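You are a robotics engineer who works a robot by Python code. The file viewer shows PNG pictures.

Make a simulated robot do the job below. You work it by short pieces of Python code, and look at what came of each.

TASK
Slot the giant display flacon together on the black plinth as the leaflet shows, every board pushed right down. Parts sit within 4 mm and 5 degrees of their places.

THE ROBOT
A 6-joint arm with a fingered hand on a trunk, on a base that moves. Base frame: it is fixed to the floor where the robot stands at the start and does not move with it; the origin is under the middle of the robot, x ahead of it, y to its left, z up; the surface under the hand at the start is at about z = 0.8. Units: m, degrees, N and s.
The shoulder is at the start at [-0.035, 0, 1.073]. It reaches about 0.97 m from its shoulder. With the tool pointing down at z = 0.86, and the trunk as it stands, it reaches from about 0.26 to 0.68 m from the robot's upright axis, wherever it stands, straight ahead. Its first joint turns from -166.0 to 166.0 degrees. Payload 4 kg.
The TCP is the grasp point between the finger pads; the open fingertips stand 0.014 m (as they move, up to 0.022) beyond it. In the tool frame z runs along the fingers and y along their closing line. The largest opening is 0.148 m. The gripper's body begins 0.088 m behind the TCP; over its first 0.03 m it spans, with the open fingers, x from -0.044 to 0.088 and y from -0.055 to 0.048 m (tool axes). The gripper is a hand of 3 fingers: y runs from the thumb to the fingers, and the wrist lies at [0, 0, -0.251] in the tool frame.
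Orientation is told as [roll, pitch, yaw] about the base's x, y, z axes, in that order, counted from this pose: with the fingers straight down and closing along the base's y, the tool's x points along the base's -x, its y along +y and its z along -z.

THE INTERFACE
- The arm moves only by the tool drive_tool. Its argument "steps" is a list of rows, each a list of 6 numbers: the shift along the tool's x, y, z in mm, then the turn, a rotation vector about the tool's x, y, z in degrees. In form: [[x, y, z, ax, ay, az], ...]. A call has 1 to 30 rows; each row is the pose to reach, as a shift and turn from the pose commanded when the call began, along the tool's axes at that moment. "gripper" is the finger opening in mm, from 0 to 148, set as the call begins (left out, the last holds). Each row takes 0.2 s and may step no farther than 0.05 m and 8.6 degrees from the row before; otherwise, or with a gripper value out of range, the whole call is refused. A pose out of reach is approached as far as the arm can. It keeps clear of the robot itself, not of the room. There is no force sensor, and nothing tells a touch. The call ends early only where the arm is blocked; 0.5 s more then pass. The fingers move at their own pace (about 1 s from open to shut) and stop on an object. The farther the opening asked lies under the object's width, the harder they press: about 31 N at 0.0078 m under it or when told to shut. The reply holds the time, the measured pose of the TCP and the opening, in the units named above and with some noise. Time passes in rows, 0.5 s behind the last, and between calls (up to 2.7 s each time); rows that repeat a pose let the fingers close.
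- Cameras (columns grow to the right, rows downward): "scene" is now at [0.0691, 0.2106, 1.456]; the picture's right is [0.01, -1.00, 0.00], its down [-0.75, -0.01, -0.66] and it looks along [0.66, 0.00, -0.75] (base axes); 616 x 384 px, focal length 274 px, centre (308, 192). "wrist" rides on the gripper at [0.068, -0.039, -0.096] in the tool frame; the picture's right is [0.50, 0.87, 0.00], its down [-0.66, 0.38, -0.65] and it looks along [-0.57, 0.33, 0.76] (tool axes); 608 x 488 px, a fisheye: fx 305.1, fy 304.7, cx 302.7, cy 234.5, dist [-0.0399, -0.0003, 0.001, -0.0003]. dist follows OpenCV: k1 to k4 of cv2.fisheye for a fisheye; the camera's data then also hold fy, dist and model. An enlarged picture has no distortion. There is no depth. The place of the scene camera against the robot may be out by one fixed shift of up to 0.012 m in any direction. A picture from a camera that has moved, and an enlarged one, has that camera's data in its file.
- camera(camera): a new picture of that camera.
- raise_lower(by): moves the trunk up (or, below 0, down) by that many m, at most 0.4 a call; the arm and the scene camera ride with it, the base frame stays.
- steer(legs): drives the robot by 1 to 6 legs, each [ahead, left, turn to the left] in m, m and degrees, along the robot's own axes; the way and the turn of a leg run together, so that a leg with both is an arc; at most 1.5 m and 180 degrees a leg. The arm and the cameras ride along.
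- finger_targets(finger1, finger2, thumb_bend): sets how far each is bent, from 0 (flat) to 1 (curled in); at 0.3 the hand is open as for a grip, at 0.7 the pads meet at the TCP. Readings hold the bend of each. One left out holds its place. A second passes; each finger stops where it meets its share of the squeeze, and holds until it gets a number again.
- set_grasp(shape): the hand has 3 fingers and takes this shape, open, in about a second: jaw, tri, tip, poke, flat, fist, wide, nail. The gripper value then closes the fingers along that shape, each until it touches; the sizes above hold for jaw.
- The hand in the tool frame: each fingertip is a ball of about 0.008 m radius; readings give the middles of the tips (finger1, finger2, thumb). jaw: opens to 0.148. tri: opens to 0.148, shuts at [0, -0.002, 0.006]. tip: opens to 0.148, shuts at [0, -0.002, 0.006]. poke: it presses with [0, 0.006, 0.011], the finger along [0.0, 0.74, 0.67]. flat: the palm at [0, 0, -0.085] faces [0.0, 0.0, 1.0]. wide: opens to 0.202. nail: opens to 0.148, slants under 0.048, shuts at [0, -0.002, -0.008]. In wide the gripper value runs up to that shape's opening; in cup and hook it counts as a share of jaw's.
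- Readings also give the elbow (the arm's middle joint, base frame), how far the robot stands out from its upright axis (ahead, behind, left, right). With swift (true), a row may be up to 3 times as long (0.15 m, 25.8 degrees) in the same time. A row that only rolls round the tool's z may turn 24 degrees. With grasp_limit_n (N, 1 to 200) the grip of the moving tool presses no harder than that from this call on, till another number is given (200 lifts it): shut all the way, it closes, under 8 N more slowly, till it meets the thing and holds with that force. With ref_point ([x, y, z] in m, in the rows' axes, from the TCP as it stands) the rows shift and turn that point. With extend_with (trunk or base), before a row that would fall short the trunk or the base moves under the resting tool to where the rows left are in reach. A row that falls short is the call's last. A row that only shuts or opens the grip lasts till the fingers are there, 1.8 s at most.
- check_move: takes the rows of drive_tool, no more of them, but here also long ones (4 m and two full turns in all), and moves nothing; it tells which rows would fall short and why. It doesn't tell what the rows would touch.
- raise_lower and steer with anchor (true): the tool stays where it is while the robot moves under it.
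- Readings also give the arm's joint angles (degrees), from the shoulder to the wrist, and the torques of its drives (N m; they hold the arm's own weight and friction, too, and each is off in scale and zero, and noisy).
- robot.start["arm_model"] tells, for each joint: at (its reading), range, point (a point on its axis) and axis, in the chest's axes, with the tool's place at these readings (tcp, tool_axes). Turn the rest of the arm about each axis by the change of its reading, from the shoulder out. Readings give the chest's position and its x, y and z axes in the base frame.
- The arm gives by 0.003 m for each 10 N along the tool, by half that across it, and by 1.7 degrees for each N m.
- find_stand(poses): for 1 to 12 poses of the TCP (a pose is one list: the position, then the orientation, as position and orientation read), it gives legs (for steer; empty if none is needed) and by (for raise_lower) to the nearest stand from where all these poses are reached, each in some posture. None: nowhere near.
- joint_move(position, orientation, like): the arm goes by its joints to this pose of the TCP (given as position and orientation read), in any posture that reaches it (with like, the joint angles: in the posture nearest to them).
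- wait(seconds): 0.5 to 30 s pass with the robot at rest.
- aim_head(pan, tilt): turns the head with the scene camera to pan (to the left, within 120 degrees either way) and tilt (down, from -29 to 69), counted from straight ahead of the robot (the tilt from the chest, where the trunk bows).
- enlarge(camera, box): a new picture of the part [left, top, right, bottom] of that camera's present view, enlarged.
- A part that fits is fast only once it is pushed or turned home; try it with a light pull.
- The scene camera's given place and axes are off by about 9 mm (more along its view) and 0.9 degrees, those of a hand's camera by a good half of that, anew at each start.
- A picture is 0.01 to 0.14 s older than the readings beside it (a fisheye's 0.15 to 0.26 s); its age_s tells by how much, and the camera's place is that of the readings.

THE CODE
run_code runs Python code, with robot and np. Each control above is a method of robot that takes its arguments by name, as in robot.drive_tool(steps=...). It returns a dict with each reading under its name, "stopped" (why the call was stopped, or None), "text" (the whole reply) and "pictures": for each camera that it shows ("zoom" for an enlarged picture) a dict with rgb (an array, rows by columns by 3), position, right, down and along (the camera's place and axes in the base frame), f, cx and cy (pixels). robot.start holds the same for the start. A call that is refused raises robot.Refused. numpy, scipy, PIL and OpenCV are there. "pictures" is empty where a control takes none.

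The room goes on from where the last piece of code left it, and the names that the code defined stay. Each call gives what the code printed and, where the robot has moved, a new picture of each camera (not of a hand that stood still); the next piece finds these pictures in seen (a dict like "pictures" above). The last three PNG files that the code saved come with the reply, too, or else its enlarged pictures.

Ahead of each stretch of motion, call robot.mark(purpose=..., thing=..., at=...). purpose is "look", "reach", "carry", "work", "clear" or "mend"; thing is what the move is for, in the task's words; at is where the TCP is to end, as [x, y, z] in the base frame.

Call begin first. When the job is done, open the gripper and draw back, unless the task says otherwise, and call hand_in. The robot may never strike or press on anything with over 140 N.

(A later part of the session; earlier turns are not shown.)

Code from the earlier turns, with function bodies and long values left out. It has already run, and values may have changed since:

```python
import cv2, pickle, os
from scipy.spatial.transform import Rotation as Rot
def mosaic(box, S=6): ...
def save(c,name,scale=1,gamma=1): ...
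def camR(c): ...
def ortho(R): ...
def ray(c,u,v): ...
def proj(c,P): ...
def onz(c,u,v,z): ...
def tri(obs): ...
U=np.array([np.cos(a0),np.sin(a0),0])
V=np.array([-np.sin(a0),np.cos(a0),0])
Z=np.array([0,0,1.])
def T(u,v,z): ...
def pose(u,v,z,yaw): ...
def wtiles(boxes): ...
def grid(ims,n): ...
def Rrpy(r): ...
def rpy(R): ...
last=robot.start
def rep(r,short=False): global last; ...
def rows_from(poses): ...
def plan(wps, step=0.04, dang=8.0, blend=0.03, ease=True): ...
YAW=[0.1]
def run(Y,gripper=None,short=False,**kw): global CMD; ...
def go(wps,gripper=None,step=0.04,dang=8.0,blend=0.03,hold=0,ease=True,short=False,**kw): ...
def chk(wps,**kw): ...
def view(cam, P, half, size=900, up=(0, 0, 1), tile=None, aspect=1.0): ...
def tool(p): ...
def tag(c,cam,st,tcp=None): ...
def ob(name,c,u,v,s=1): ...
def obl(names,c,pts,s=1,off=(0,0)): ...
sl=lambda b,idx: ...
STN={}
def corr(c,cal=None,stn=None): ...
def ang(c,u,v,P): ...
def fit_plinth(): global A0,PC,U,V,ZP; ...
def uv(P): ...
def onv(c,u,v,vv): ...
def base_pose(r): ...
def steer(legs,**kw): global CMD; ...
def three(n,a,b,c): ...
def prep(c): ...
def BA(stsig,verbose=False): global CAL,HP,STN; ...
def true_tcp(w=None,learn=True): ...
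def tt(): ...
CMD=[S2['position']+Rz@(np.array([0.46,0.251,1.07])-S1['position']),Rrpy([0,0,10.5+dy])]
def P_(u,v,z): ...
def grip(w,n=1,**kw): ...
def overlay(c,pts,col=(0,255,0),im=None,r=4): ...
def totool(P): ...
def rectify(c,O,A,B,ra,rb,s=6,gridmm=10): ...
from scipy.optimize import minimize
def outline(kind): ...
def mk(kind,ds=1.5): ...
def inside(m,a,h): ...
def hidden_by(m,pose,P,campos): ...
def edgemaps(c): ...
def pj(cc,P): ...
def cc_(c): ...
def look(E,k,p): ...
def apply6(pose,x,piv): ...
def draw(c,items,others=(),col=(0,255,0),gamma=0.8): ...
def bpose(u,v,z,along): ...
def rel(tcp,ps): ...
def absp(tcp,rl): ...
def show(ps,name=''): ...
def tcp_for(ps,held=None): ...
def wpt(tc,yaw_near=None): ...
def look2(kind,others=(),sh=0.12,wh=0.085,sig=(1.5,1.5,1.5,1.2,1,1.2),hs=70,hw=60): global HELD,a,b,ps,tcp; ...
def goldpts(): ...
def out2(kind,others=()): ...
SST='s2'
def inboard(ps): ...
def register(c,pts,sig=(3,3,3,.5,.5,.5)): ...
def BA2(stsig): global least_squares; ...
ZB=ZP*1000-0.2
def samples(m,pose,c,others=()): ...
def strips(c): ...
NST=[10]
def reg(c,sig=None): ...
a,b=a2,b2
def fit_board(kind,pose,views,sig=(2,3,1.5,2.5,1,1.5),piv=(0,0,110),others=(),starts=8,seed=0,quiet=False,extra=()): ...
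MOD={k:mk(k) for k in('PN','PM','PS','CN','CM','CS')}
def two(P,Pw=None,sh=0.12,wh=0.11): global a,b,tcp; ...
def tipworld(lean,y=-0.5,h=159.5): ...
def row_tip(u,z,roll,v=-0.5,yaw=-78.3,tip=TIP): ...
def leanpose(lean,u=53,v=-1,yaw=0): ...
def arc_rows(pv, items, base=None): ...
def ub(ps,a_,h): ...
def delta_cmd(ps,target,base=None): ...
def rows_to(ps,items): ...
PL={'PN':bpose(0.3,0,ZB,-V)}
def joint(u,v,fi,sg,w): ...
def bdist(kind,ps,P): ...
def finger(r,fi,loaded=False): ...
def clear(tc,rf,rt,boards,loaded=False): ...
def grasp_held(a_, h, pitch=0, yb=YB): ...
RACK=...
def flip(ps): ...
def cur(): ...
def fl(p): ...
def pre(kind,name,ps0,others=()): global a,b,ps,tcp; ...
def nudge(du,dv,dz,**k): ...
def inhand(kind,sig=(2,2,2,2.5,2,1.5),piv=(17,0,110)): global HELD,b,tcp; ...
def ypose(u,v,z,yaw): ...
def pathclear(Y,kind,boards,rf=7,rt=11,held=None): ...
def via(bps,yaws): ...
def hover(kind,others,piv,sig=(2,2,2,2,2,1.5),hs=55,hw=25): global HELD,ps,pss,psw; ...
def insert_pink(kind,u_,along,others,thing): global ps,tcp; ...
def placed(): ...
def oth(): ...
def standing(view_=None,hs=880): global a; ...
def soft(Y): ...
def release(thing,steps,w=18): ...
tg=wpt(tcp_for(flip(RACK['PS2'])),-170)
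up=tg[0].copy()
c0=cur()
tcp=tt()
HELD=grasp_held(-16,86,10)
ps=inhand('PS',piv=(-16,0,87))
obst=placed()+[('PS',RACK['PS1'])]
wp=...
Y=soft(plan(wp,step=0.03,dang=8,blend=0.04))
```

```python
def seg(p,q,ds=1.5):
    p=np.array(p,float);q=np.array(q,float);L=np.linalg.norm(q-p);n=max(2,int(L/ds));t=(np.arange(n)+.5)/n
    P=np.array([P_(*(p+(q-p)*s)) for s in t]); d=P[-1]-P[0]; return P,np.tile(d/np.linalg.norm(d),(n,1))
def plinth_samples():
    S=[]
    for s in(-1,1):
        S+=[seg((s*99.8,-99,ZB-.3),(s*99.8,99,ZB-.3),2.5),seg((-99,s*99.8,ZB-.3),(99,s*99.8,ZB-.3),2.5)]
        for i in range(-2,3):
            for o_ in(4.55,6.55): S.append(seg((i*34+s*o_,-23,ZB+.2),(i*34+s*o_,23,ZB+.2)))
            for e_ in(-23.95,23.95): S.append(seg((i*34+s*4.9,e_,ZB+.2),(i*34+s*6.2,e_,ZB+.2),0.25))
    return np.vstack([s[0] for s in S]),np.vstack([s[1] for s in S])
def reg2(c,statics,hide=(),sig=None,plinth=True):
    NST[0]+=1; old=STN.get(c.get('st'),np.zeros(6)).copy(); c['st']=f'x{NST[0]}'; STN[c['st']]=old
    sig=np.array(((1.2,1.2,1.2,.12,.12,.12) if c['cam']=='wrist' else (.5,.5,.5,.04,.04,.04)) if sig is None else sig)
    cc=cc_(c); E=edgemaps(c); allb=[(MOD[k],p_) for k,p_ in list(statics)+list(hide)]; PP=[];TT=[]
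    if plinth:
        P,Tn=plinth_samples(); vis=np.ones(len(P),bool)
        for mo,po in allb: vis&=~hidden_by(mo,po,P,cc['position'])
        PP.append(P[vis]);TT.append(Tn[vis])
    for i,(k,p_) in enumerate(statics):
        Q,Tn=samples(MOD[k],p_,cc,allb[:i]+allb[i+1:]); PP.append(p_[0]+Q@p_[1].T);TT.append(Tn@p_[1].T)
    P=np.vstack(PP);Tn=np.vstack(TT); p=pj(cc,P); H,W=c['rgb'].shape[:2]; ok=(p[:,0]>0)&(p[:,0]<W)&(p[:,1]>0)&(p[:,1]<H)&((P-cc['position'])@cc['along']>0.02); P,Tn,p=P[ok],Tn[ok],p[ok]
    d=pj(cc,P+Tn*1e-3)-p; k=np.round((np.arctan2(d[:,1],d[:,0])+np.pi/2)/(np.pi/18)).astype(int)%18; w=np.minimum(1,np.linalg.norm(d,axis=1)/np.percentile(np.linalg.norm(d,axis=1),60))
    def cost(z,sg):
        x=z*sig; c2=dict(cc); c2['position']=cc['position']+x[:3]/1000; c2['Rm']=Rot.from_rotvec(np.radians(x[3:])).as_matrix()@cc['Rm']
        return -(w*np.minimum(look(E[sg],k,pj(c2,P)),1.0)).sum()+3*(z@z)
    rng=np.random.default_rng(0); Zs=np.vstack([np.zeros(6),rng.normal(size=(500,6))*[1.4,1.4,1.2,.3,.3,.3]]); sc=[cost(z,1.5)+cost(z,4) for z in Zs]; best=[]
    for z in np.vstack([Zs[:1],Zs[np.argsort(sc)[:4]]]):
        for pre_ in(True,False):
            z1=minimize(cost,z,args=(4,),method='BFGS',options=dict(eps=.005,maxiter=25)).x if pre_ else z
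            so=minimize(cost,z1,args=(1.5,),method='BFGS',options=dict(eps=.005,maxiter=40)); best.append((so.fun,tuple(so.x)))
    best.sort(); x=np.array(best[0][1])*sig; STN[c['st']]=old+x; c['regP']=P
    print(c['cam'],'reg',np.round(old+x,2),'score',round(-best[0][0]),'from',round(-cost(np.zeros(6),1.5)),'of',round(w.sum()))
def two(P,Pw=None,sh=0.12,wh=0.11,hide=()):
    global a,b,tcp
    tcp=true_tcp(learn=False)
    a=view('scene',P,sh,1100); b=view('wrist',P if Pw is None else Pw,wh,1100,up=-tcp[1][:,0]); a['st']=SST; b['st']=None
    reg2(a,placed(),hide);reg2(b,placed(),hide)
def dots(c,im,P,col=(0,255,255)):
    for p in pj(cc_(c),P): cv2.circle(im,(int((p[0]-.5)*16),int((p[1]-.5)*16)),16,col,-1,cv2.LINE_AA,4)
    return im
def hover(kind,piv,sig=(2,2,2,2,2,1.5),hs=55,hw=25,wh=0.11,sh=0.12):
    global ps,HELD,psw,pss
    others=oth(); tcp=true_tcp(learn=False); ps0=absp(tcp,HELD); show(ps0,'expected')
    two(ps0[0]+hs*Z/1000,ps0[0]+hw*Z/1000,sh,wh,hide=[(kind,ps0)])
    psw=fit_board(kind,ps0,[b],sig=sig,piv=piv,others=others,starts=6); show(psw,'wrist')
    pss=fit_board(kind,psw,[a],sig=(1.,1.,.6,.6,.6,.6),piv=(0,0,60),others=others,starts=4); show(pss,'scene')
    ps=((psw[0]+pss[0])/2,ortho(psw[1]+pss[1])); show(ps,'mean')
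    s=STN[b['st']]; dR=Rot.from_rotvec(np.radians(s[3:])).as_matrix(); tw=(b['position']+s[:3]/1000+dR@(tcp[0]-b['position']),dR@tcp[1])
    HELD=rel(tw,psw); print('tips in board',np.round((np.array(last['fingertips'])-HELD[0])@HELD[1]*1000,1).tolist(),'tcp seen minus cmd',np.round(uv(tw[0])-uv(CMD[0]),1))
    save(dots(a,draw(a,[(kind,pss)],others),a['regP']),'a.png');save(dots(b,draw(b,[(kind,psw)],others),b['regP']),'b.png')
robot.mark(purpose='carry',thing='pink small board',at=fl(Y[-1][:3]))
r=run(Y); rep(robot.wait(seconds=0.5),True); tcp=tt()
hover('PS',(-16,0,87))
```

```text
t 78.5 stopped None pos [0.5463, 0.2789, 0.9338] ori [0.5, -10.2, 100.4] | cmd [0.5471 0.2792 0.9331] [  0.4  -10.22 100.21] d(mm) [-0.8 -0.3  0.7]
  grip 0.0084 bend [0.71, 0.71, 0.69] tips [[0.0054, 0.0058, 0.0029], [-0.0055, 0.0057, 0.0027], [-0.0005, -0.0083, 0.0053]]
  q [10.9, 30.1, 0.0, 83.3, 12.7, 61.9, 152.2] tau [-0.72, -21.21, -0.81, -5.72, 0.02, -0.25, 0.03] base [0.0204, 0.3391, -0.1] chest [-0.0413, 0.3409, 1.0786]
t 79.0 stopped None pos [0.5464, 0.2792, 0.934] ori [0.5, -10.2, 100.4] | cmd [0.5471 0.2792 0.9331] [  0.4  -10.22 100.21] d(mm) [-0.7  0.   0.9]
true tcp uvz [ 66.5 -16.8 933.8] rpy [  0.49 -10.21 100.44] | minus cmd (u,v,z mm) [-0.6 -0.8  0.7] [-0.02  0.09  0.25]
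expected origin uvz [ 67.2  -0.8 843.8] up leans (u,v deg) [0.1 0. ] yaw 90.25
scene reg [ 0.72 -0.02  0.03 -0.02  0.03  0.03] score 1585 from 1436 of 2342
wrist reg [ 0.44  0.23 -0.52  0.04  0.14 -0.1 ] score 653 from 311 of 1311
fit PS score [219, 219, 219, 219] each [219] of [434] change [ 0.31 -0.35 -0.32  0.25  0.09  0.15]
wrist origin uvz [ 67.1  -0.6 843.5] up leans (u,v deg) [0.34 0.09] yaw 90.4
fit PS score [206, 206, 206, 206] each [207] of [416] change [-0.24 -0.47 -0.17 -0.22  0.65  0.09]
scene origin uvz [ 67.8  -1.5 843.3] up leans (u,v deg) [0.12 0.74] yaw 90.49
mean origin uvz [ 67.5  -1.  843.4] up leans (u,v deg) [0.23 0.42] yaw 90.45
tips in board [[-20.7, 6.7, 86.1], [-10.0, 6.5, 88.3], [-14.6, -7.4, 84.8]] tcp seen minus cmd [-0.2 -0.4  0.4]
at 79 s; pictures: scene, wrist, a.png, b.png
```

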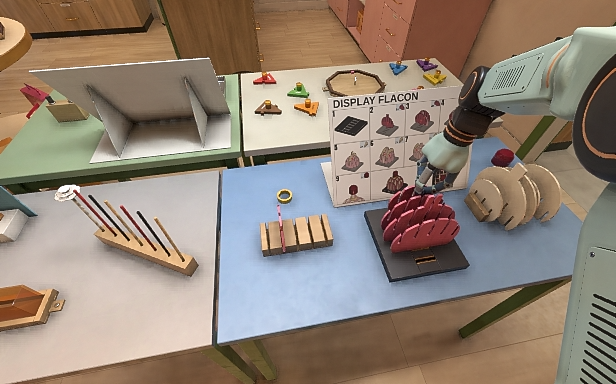

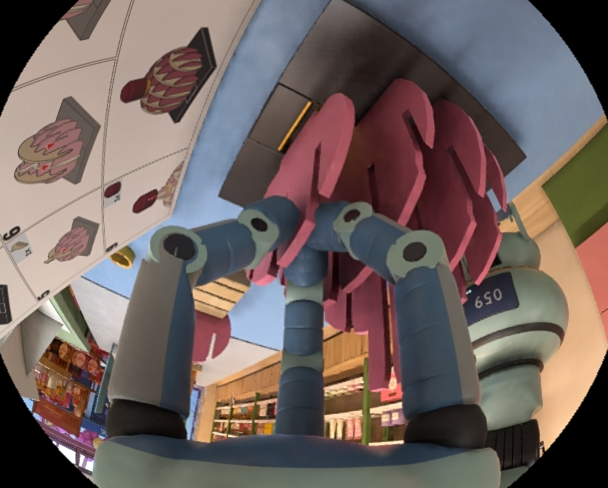

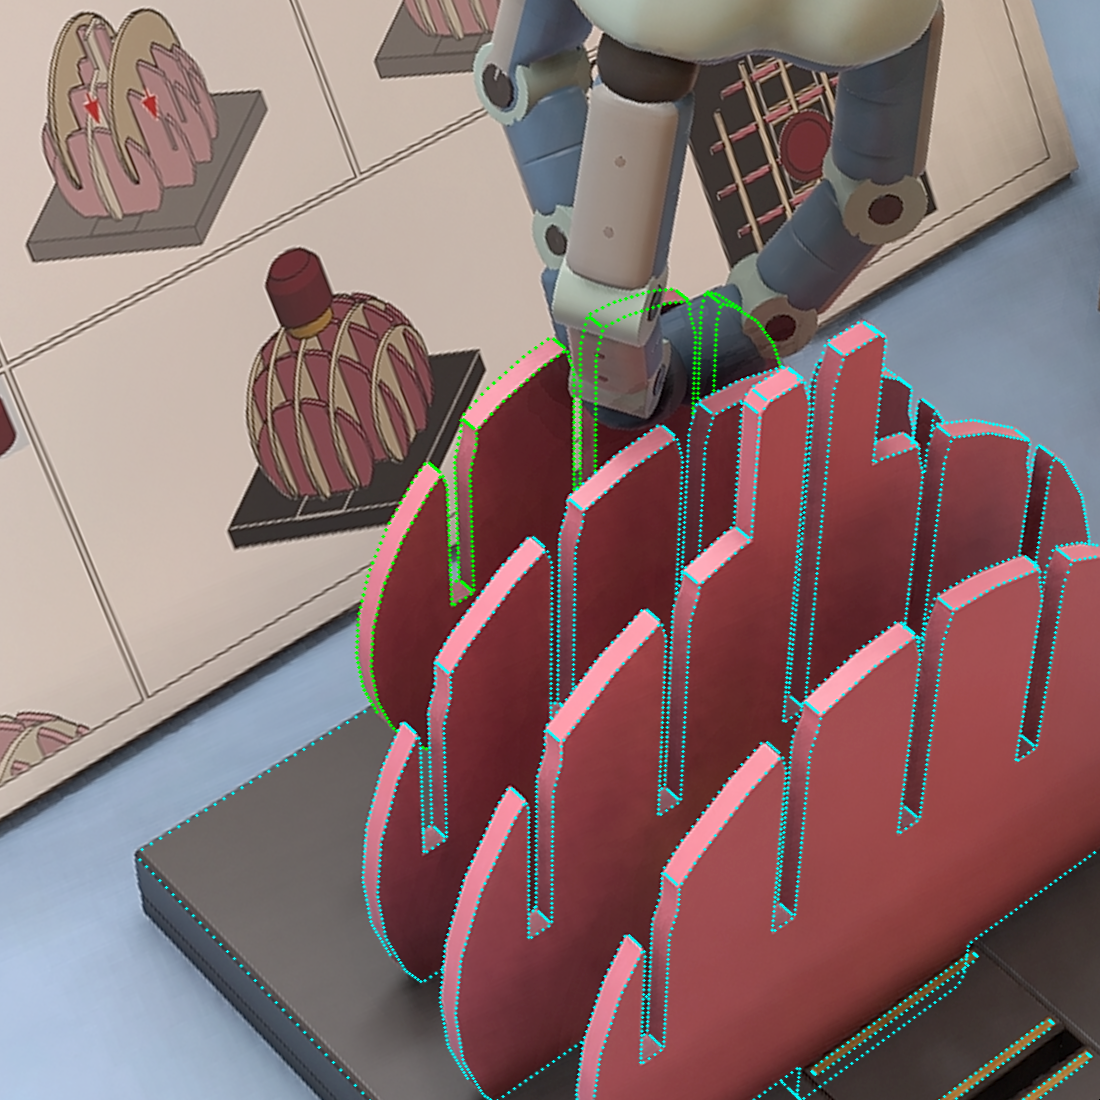

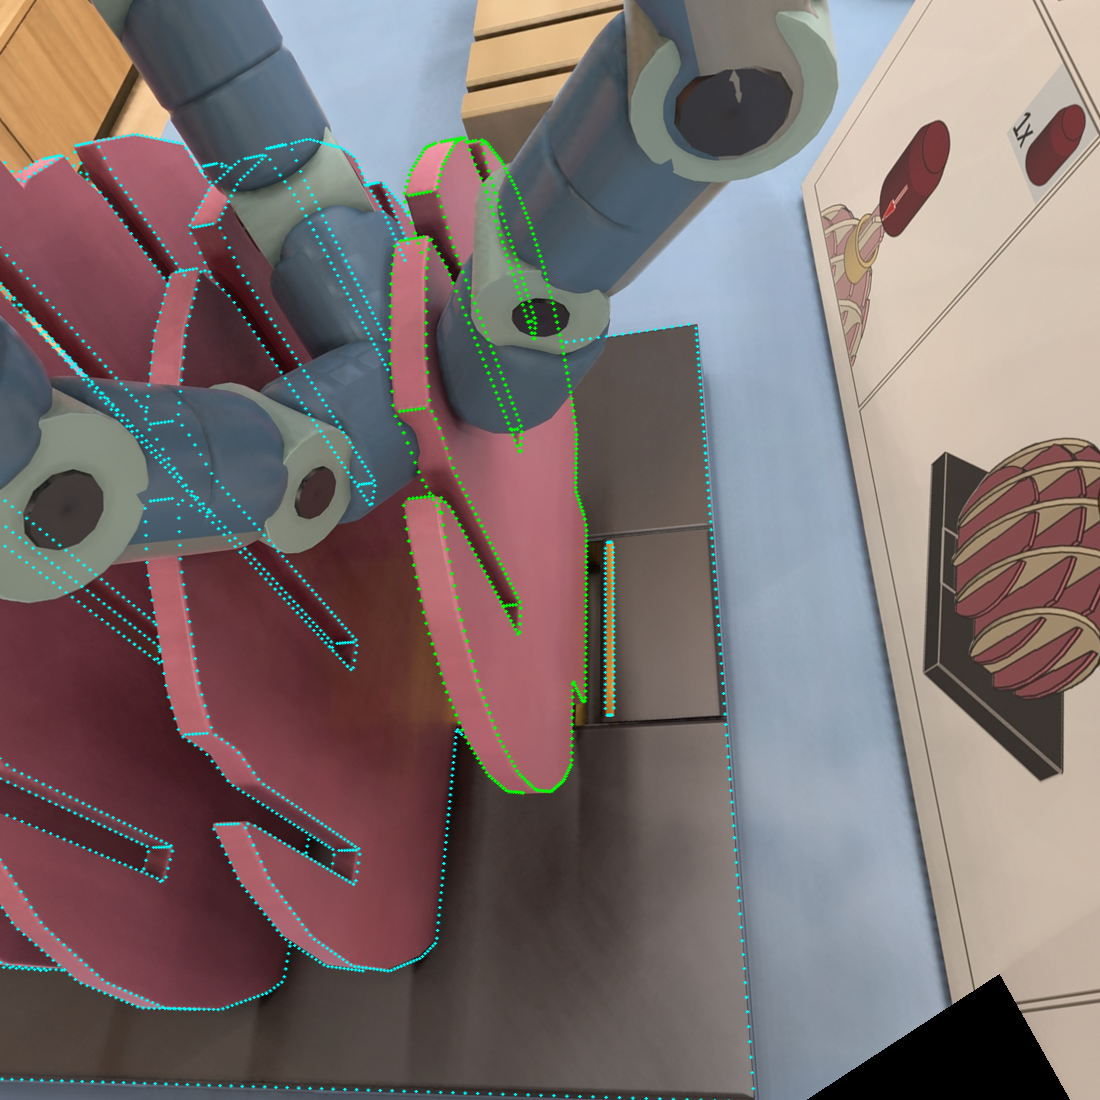

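```python
def insert_pink(kind,u_,along,thing):
    global ps,tcp
    others=oth(); Y=rows_to(ps,[bpose(u_,0,ZB+h,along) for h in (20.5,17,13.5,10,6,2,-1,-2)]); pathclear(Y,kind,placed())
    robot.mark(purpose='carry',thing=thing,at=fl(Y[-1][:3]))
    r=run(Y); tcp=tt(); p0=bpose(u_,0,ZB+1,along)
    two(P_(u_,0,880),P_(u_,0,850),hide=[(kind,p0)])
    ps=fit_board(kind,p0,[b],sig=(1,1,3,2,1,1),piv=(0,0,-5),others=others,starts=4); show(ps,'wrist')
    p2=fit_board(kind,ps,[a],sig=(1,1,1,1,1,1),piv=(0,0,-5),others=others,starts=3); show(p2,'scene')
    save(dots(a,draw(a,[(kind,p2)],others),a['regP']),'a.png');save(dots(b,draw(b,[(kind,ps)],others),b['regP']),'b.png')
ps=psw
insert_pink('PS',68,V,'pink small board')
```

```text
clearance board/hand/lowest z: [(29, 9, 826), (29, 8, 823), (29, 7, 819), (29, 6, 816), (29, 6, 812), (29, 5, 808), (29, 4, 805), (29, 4, 804)]
t 80.8 stopped None pos [0.5469, 0.278, 0.9095] ori [0.0, -10.1, 100.0] | cmd [0.5472 0.2797 0.9077] [  0.05 -10.31  99.87] d(mm) [-0.3 -1.7  1.8]
  grip 0.0084 bend [0.71, 0.71, 0.69] tips [[0.0054, 0.0058, 0.0029], [-0.0055, 0.0057, 0.0027], [-0.0005, -0.0083, 0.0053]]
  q [10.8, 31.6, 0.0, 84.9, 13.3, 58.3, 151.8] tau [-0.56, -18.0, -1.09, -4.67, 0.02, -0.37, 0.01] base [0.0204, 0.3391, -0.1] chest [-0.0416, 0.341, 1.0787]
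true tcp uvz [ 67.1 -16.2 910.4] rpy [ -0.07 -10.11 100.02] | minus cmd (u,v,z mm) [-0.2 -0.6  2.7] [-0.18 -0.15  0.13]
scene reg [ 0.62 -0.    0.11 -0.02  0.03  0.05] score 1613 from 1480 of 2394
wrist reg [ 0.52 -0.25 -0.65  0.08  0.2  -0.1 ] score 551 from 433 of 1121
fit PS score [195, 194, 194, 193] each [195] of [434] change [ 0.02 -0.28 -0.88 -0.03 -0.25 -0.01]
wrist origin uvz [ 68.3  -0.  820.3] up leans (u,v deg) [-0.03 -0.25] yaw 89.99
fit PS score [148, 148, 147, 147] each [148] of [284] change [-0.45 -0.17 -0.01 -0.09  0.44 -0.09]
scene origin uvz [ 68.4  -0.4 820.3] up leans (u,v deg) [-0.11  0.19] yaw 89.9
at 81 s; pictures: scene, wrist, a.png, b.png
```

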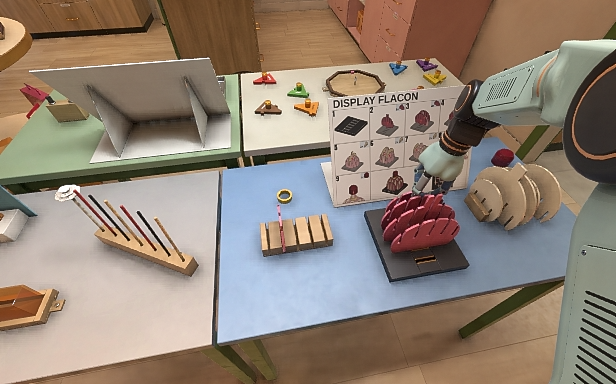

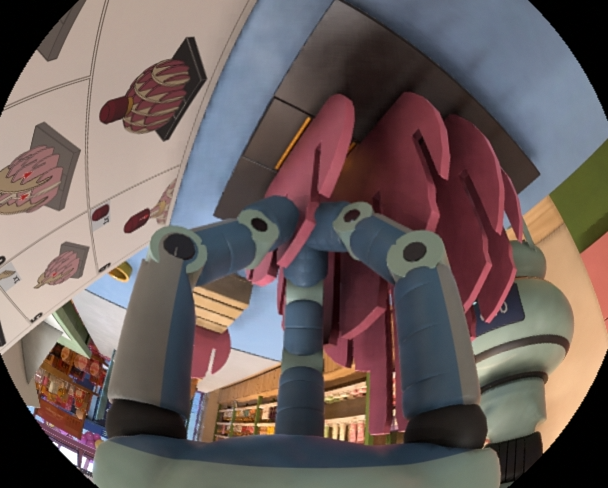

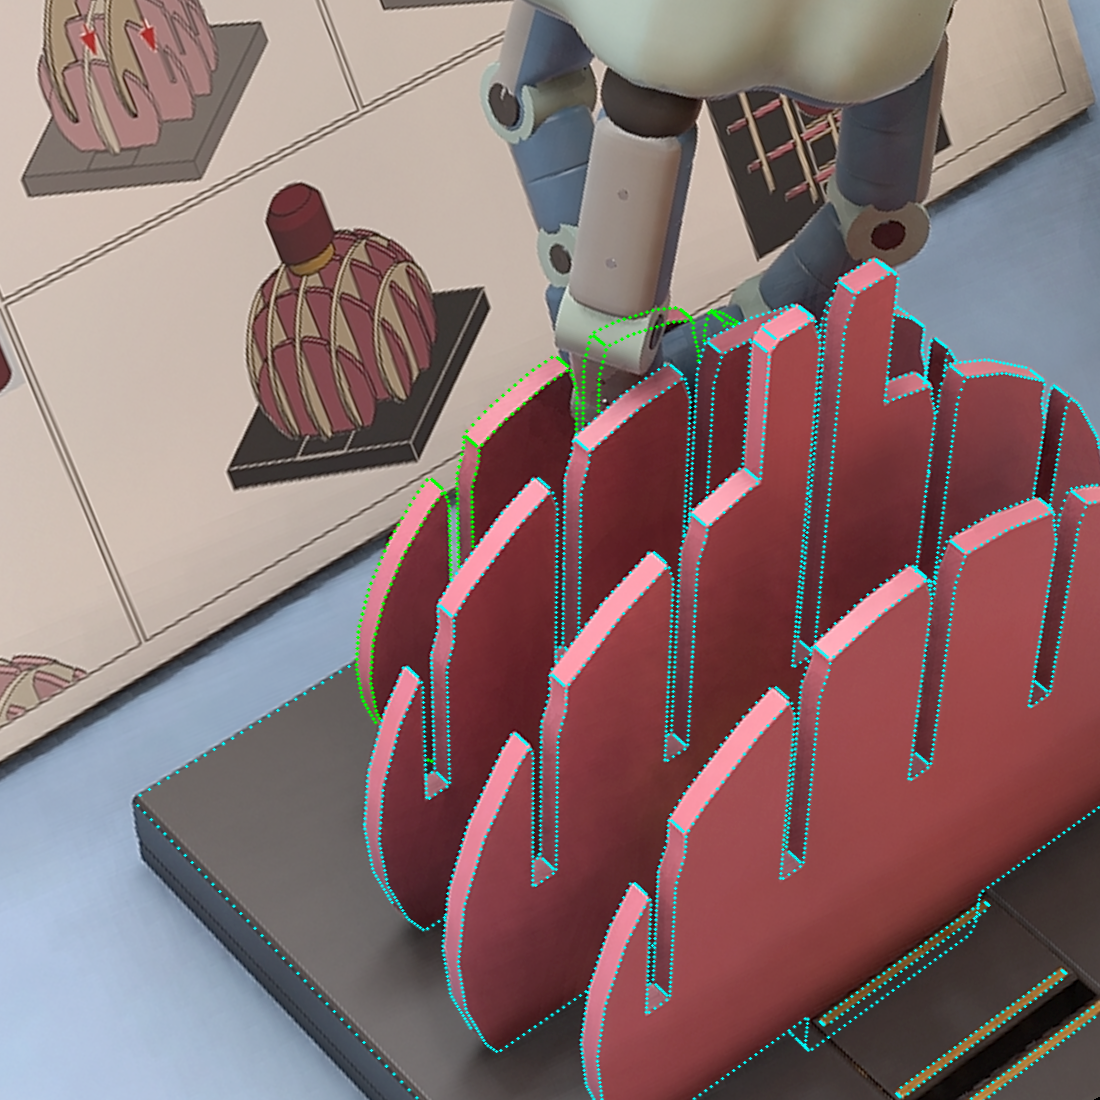

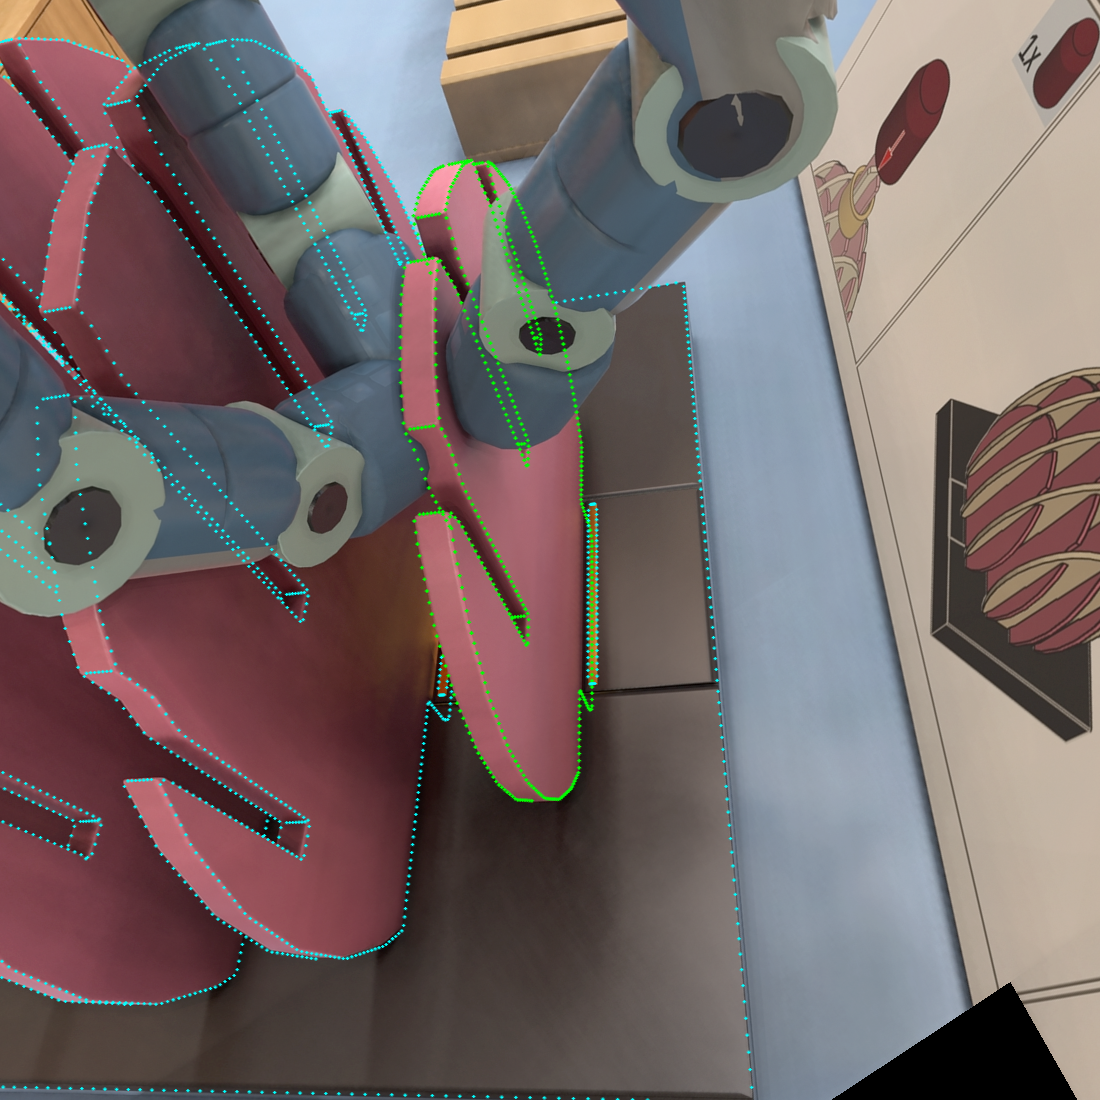

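```python
PL['PS1']=bpose(68.2,0,ZB,V)
release('pink small board',((0,0,8),(0,0,21),(6,3,34),(16,12,48)),20)
standing()
HELD=grasp_held(-16,86,9); tg=wpt(tcp_for(flip(RACK['PS1'])),-170); print(uv(tg[0]),tg[1])
up=tg[0].copy(); up[2]=0.965
wp=[(P_(85,110,975),[0,-9,-235]),(up,tg[1]),tg]
Y=soft(plan(wp,step=0.035,blend=0.025)); pathclear(Y,None,placed()+[('PS',RACK['PS1'])],30,30)
robot.mark(purpose='reach',thing='pink small board',at=fl(tg[0]))
r=run(Y,gripper=44); tcp=tt()
pre('PS','PS1',flip(RACK['PS1']))
```

```text
clearance board/hand/lowest z: [(0, -2, 0), (0, -2, 0), (0, -1, 0), (0, 4, 0), (0, 13, 0)]
t 82.9 stopped None pos [0.5599, 0.2929, 0.9576] ori [0.0, -10.0, 100.0] | cmd [0.5608 0.2944 0.9557] [  0.05 -10.31  99.87] d(mm) [-0.9 -1.5  1.9]
  grip 0.0213 bend [0.65, 0.65, 0.64] tips [[0.0151, 0.0093, 0.0045], [-0.0151, 0.0096, 0.0059], [0.0001, -0.0183, 0.006]]
  q [9.2, 29.7, 0.0, 79.7, 12.2, 64.9, 155.3] tau [-1.25, -21.13, -0.76, -6.15, 0.2, -0.09, 0.15] base [0.0204, 0.3391, -0.1] chest [-0.0414, 0.3409, 1.0786]
scene strips 3 offset px [ 0.2 -0.2] -> [ 0.12 -0.01 -0.11  0.02 -0.01  0.02] rms 0.6
PN origin uvz [  0.4  -0.  820.2] up leans (u,v deg) [-0.13 -0.01] yaw -90.0
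PM4 origin uvz [-34.    0.1 820. ] up leans (u,v deg) [-0.2   0.06] yaw -90.08
PM2 origin uvz [ 34.1   0.1 820.1] up leans (u,v deg) [-0.17  0.07] yaw 89.95
PS1 origin uvz [ 68.3  -0.2 820.2] up leans (u,v deg) [-0.01  0.08] yaw 89.89
[ 76.9 332.9 909.5] [   0.       -9.     -169.3769]
clearance board/hand/lowest z: [(0, 21, 0), (0, 23, 0), (0, 33, 0), (0, 47, 0), (0, 64, 0), (0, 81, 0), (0, 100, 0), (0, 93, 0), (0, 68, 0), (0, 48, 0), (0, 37, 0), (0, 32, 0), (0, 9, 0), (0, 7, 0), (0, 7, 0)]
t 86.3 stopped None pos [0.492, 0.624, 0.911] ori [0.0, -9.0, -169.4] | cmd [0.4925 0.6239 0.9095] [   0.     -9.   -169.38] d(mm) [-0.5  0.1  1.5]
  grip 0.0456 bend [0.58, 0.58, 0.58] tips [[0.0258, 0.0148, 0.0048], [-0.0263, 0.0153, 0.0059], [0.0, -0.0301, 0.0058]]
  q [-29.3, 38.2, 0.0, 73.8, -2.1, 68.1, 109.3] tau [-2.62, -22.49, -0.93, -5.14, 0.06, -0.12, 0.05] base [0.0204, 0.3391, -0.1] chest [-0.0412, 0.341, 1.0786]
true tcp uvz [ 76.  331.7 911.7] rpy [   0.04   -9.04 -169.23] | minus cmd (u,v,z mm) [-0.9 -1.2  2.2] [-0.04  0.03  0.15]
fit PS score [287, 287, 287, 287] each [289] of [434] change [ 0.28  2.01 -0.69  0.02 -0.24 -0.03]
wrist origin uvz [ 59.5 334.4 817.6] up leans (u,v deg) [0.24 0.02] yaw 179.97
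[[-41.   17.4  85.5]
 [ 10.7  18.   92.4]
 [-15.2 -27.4  88.4]]
fit PS score [370, 370, 370, 370] each [371] of [499] change [ 0.59  0.01 -0.07  0.02  0.13 -0.05]
scene origin uvz [ 59.7 336.4 818.2] up leans (u,v deg) [-0.13  0.02] yaw 179.95
at 86 s; pictures: scene, wrist, a.png, b.png
```

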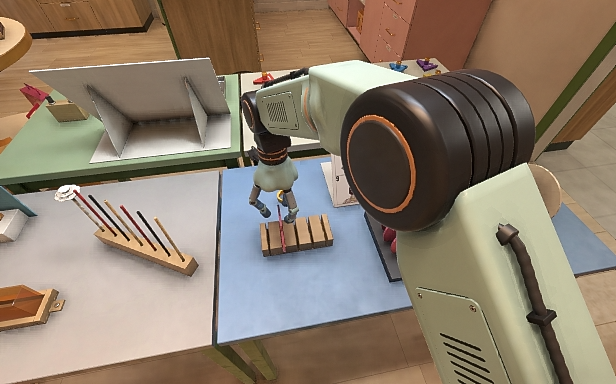

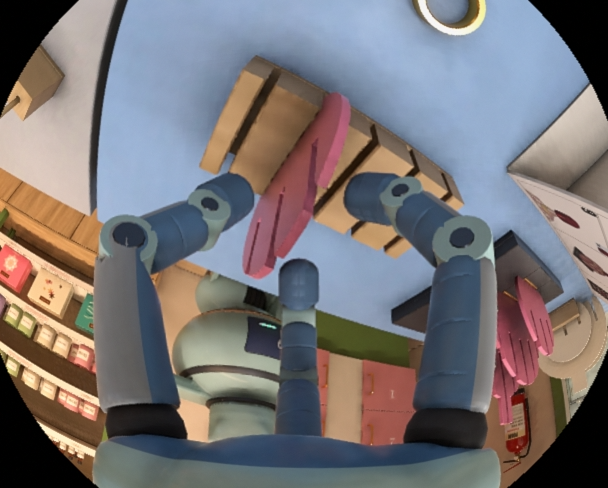

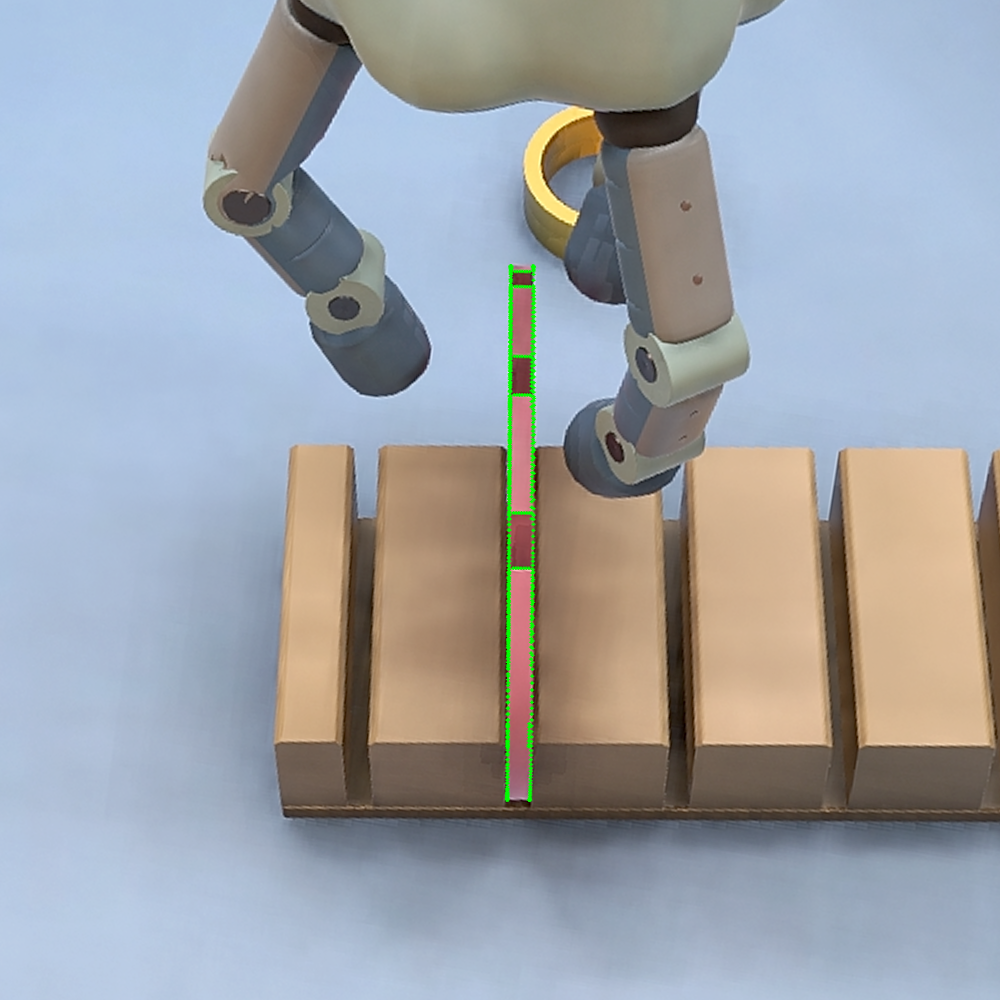

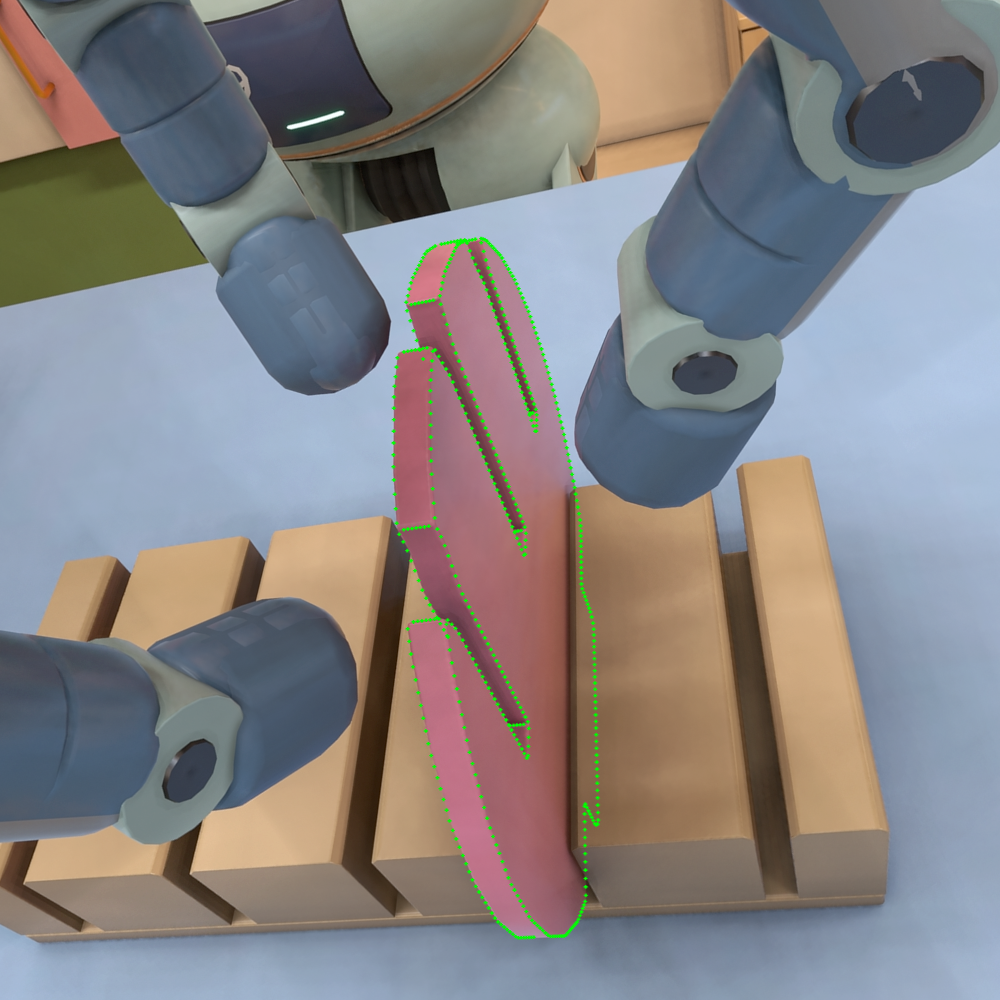

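```python
r=grip(0); ft=np.array(r['fingertips'])*1000; gap=ft[:2,1].mean()-ft[2,1]; print('gap',gap); assert 13<gap<19.5
HELD=grasp_held(-15.2,86,10.2,-1.7); c0=cur()
wp=[(c0[:3]+0.05*Z,c0[3:])]+via([ypose(10,240,870,-155),ypose(-80,130,870,-105),ypose(-78,10,862,-90),ypose(-68.5,0,ZB+31,-90),ypose(-68,0,ZB+24,-90)],[-145,-95,-80,-80,-80])
Y=soft(plan(wp,step=0.03,dang=8,blend=0.015)); 
Y0=np.array([np.r_[c0[:3]+z*Z/1000,c0[3:]] for z in (4,13)]); Y=np.vstack([Y0,Y[1:]]); print([uv(y[:3]).tolist() for y in Y[:6]])
pathclear(Y,'PS',placed())
robot.mark(purpose='carry',thing='pink small board',at=fl(Y[-1][:3]))
assert np.linalg.norm(np.diff(Y[:,:3],axis=0),axis=1).max()<0.049
```

```text
t 88.4 stopped None pos [0.4919, 0.6238, 0.9113] ori [0.0, -9.0, -169.4] | cmd [0.4925 0.6239 0.9095] [   0.     -9.   -169.38] d(mm) [-0.6 -0.1  1.8]
  grip 0.0077 bend [0.69, 0.68, 0.67] tips [[0.0068, 0.005, 0.0074], [-0.0096, 0.006, 0.0059], [0.0006, -0.0139, 0.0059]]
  q [-29.3, 38.2, 0.0, 73.9, -2.0, 68.0, 109.4] tau [-3.41, -22.19, -1.08, -5.53, 0.08, -0.05, 0.03] base [0.0204, 0.3391, -0.1] chest [-0.0413, 0.3409, 1.0786]
gap 19.4
[[76.9, 332.9, 913.5], [76.9, 332.9, 922.5], [75.5, 330.6, 954.6], [61.4, 306.6, 960.0], [46.5, 281.2, 960.5], [31.6, 255.9, 961.0]]
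clearance board/hand/lowest z: [(242, 239, 805), (242, 241, 810), (240, 247, 825), (209, 231, 850), (176, 202, 854), (144, 174, 855), (119, 152, 856), (97, 135, 856), (77, 120, 856), (62, 106, 856), (53, 96, 856), (50, 86, 856), (48, 72, 855), (41, 53, 853), (37, 38, 851), (37, 29, 849), (33, 17, 841), (30, 11, 834), (29, 9, 830)]
at 88 s; pictures: scene, wrist
```

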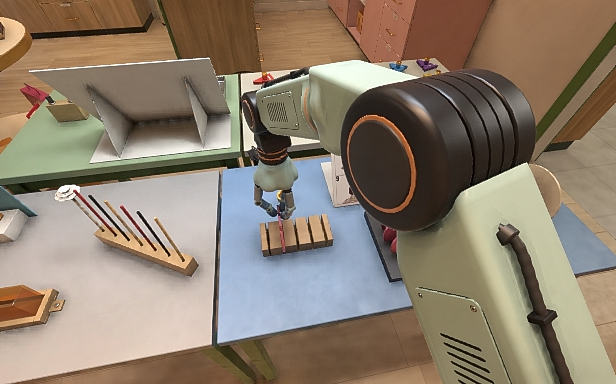

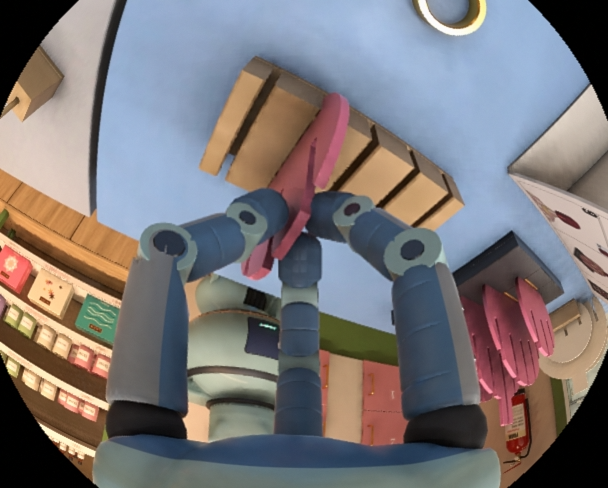

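```python
def lift_rows(zs,c0=None):
    c0=cur() if c0 is None else c0
    return np.array([np.r_[c0[:3]+z*Z/1000,c0[3:]] for z in zs])
def plan_from(y0,wps,**k):
    global CMD
    keep=(CMD,YAW[0]); CMD=[y0[:3],Rrpy(y0[3:])]; YAW[0]=y0[5]
    try: return plan(wps,**k)
    finally: CMD=keep[0]; YAW[0]=keep[1]
Y0=lift_rows((0.3,1,5,14,26,38))
wp=[(Y0[-1,:3]+0.014*Z,c0[3:])]+via([ypose(10,240,870,-155),ypose(-80,130,870,-105),ypose(-78,10,862,-90),ypose(-68.5,0,ZB+31,-90),ypose(-68,0,ZB+24,-90)],[-145,-95,-80,-80,-80])
Y=np.vstack([Y0,soft(plan_from(Y0[-1],wp,step=0.03,dang=8,blend=0.03))]); pathclear(Y,'PS',placed())
r=run(Y); rep(robot.wait(seconds=0.5),True); tcp=tt()
hover('PS',(-16,0,87))
```

```text
clearance board/hand/lowest z: [(242, 239, 804), (242, 239, 804), (242, 240, 806), (242, 242, 811), (242, 246, 821), (242, 251, 833), (236, 255, 845), (204, 228, 854), (172, 199, 856), (142, 172, 856), (117, 151, 856), (95, 134, 856), (76, 119, 856), (62, 106, 856), (53, 96, 856), (49, 85, 856), (46, 69, 855), (40, 52, 853), (37, 38, 851), (36, 29, 849), (33, 17, 841), (30, 11, 833), (29, 9, 830)]
t 93.4 stopped None pos [0.4096, 0.2837, 0.936] ori [-0.3, -10.3, -79.3] | cmd [0.4101 0.2862 0.9354] [  0.   -10.2  -79.38] d(mm) [-0.5 -2.5  0.6]
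  grip 0.0079 bend [0.71, 0.71, 0.67] tips [[0.0041, 0.0037, 0.0043], [-0.0055, 0.0039, 0.0029], [0.0005, -0.0099, 0.0042]]
  q [1.6, 9.0, 0.0, 119.5, -15.1, 40.8, -0.8] tau [-1.58, -14.37, -1.09, -4.32, -0.23, -0.2, 0.12] base [0.0204, 0.3391, -0.1] chest [-0.0412, 0.3408, 1.0786]
t 93.9 stopped None pos [0.4095, 0.284, 0.9362] ori [-0.2, -10.3, -79.4] | cmd [0.4101 0.2862 0.9354] [  0.   -10.2  -79.38] d(mm) [-0.6 -2.2  0.8]
true tcp uvz [-67.6  14.9 936.5] rpy [ -0.17 -10.26 -79.38] | minus cmd (u,v,z mm) [-1.3 -1.2  1.1] [-0.09  0.16 -0.03]
expected origin uvz [-69.5  -1.4 845.3] up leans (u,v deg) [0.17 0.06] yaw -90.03
scene reg [ 0.35 -0.05  0.04  0.01 -0.    0.  ] score 992 from 905 of 2527
wrist reg [ 0.11  0.15 -0.78  0.03 -0.08  0.05] score 707 from 412 of 1300
fit PS score [211, 211, 211, 211] each [212] of [434] change [ 0.05 -0.99 -0.25 -0.12 -0.27 -0.94]
wrist origin uvz [-71.   -1.8 845.1] up leans (u,v deg) [0.29 0.32] yaw -90.97
fit PS score [245, 245, 245, 245] each [246] of [490] change [-0.16 -0.27 -0.08  0.24  0.14 -0.04]
scene origin uvz [-71.   -1.5 845. ] up leans (u,v deg) [0.05 0.19] yaw -91.01
mean origin uvz [-71.   -1.7 845. ] up leans (u,v deg) [0.17 0.26] yaw -90.99
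tips in board [[-19.8, 6.7, 85.8], [-10.5, 7.0, 88.8], [-16.0, -6.9, 86.5]] tcp seen minus cmd [-0.9 -1.1  0.3]
at 94 s; pictures: scene, wrist, a.png, b.png
```

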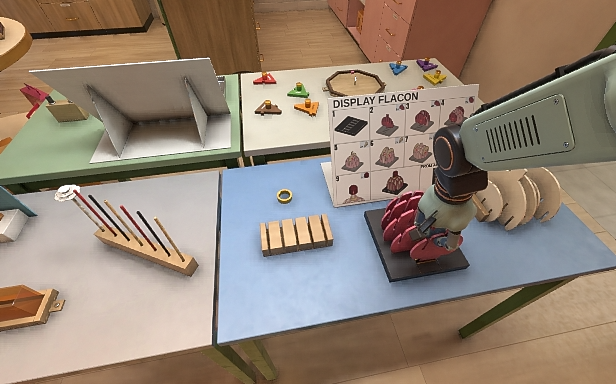

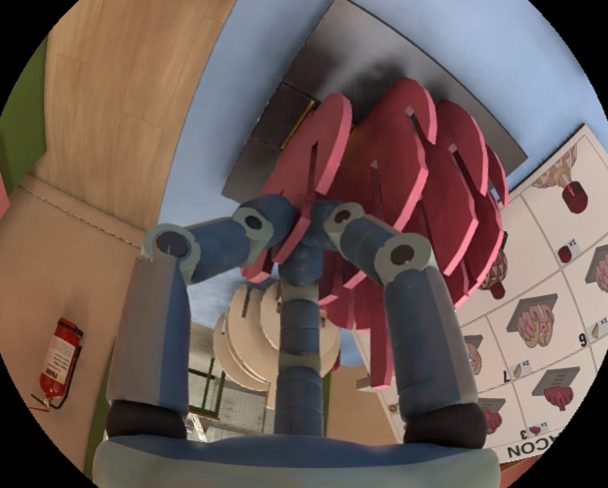

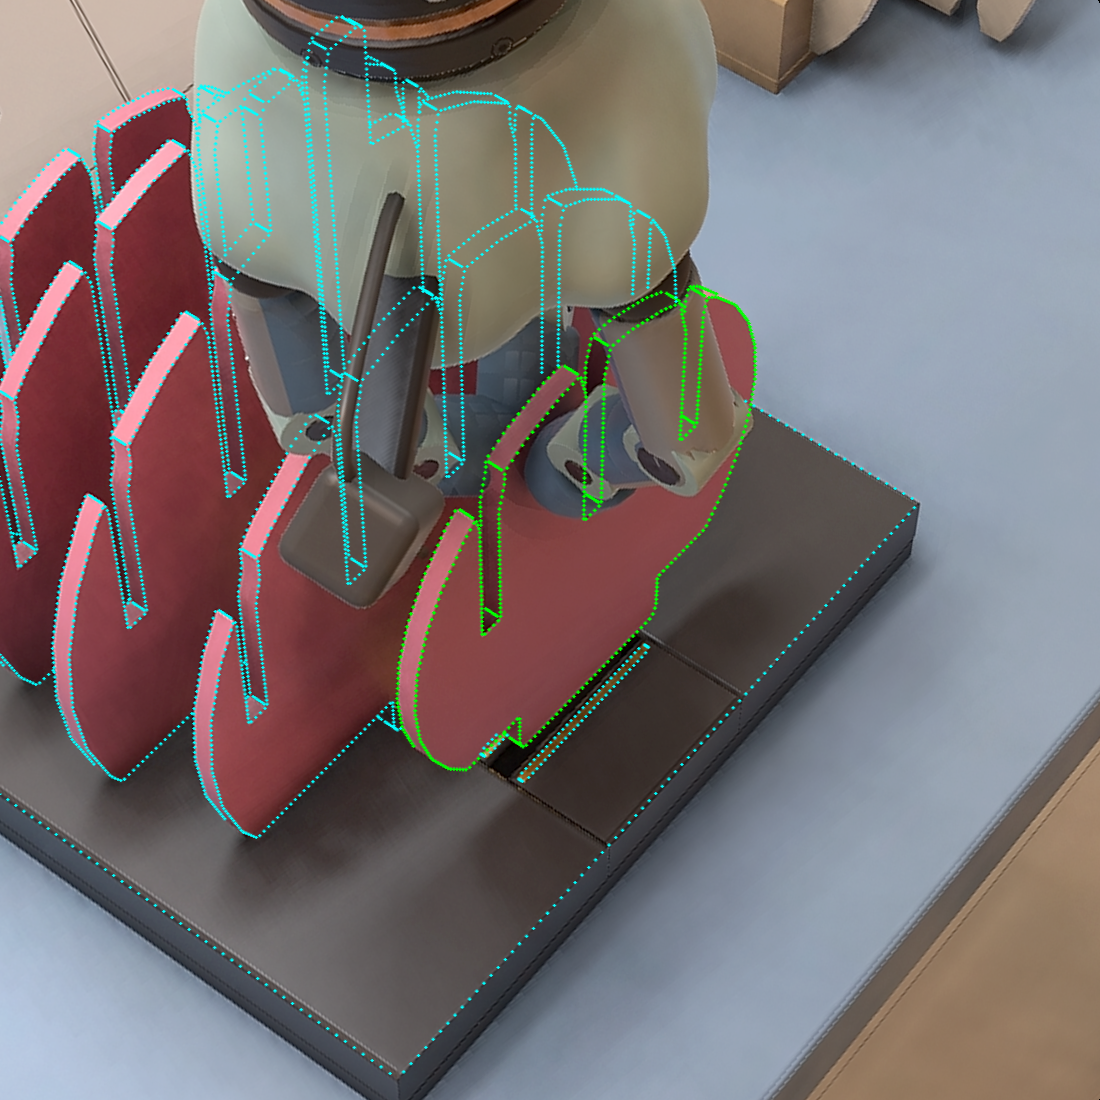

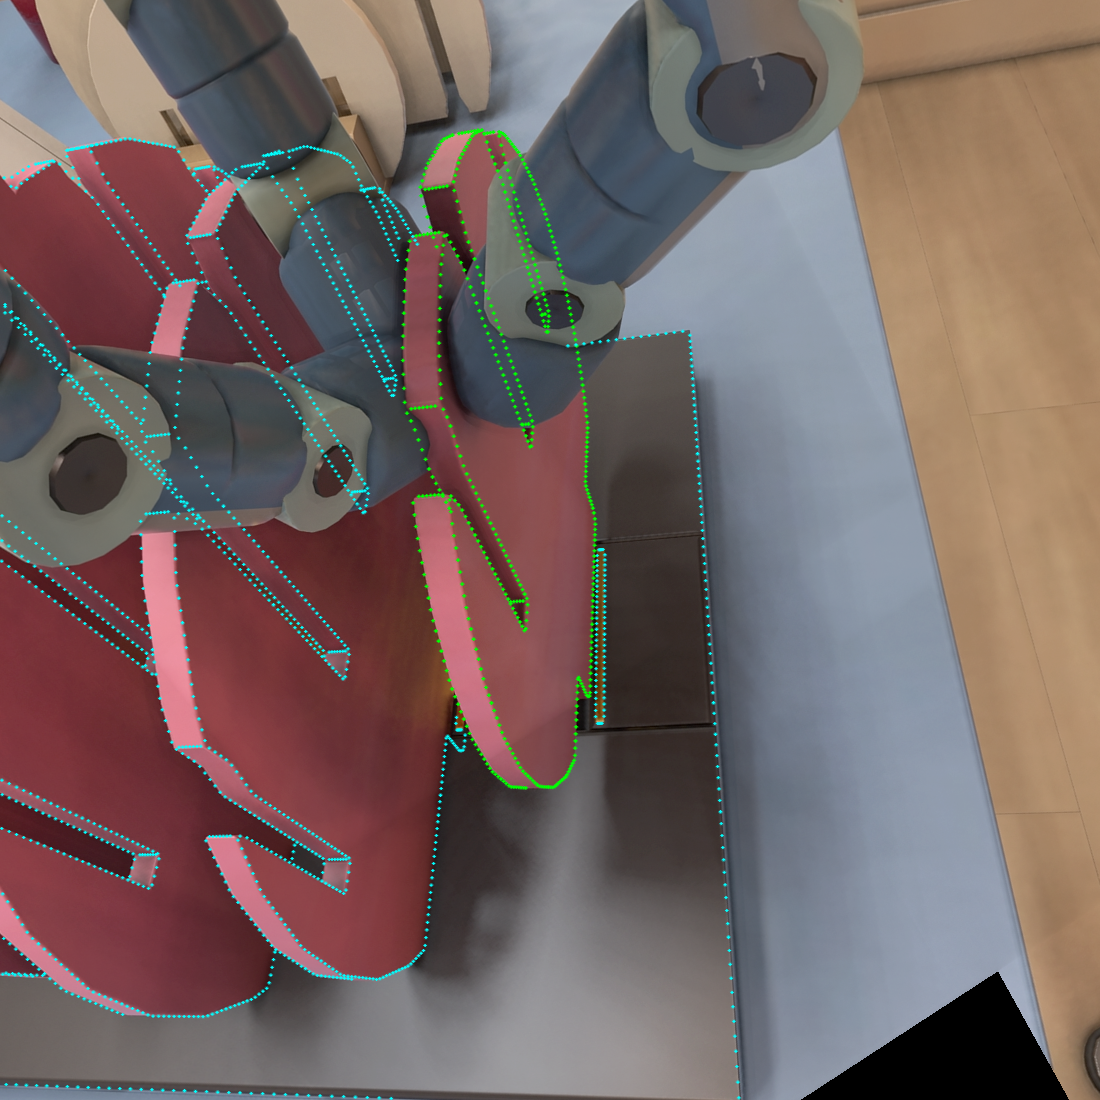

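```python
insert_pink('PS',-68,-V,'pink small board')
```

```text
clearance board/hand/lowest z: [(28, 5, 826), (28, 4, 823), (28, 4, 819), (28, 3, 816), (28, 2, 812), (28, 1, 808), (28, 0, 805), (28, 0, 804)]
t 95.6 stopped None pos [0.4113, 0.2864, 0.9115] ori [0.1, -10.0, -78.5] | cmd [0.4122 0.288  0.9086] [  0.17  -9.94 -78.41] d(mm) [-0.9 -1.6  2.9]
  grip 0.0079 bend [0.71, 0.71, 0.67] tips [[0.0041, 0.0037, 0.0043], [-0.0055, 0.0039, 0.0029], [0.0005, -0.0099, 0.0042]]
  q [1.6, 11.8, 0.0, 120.4, -15.7, 36.8, -0.7] tau [-1.31, -11.41, -0.88, -2.14, -0.1, -0.18, 0.08] base [0.0204, 0.3391, -0.1] chest [-0.0415, 0.341, 1.0787]
true tcp uvz [-65.1  15.1 911.1] rpy [  0.12  -9.87 -78.47] | minus cmd (u,v,z mm) [-1.2 -2.4  2.5] [ 0.06  0.07 -0.07]
scene reg [ 0.25 -0.05  0.1   0.01 -0.01  0.02] score 932 from 852 of 2486
wrist reg [-0.35  0.71 -0.51  0.21 -0.25  0.07] score 544 from 151 of 1105
fit PS score [212, 212, 212, 210] each [213] of [436] change [ 0.63  0.66 -1.27  0.26 -0.22  0.06]
wrist origin uvz [-67.4  -0.6 819.9] up leans (u,v deg) [-0.26  0.22] yaw -89.94
fit PS score [193, 193, 193, 184] each [193] of [473] change [ 0.02 -0.03 -0.07  0.1   0.02 -0.21]
scene origin uvz [-67.4  -0.6 819.8] up leans (u,v deg) [-0.36  0.2 ] yaw -90.16
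at 96 s; pictures: scene, wrist, a.png, b.png
```

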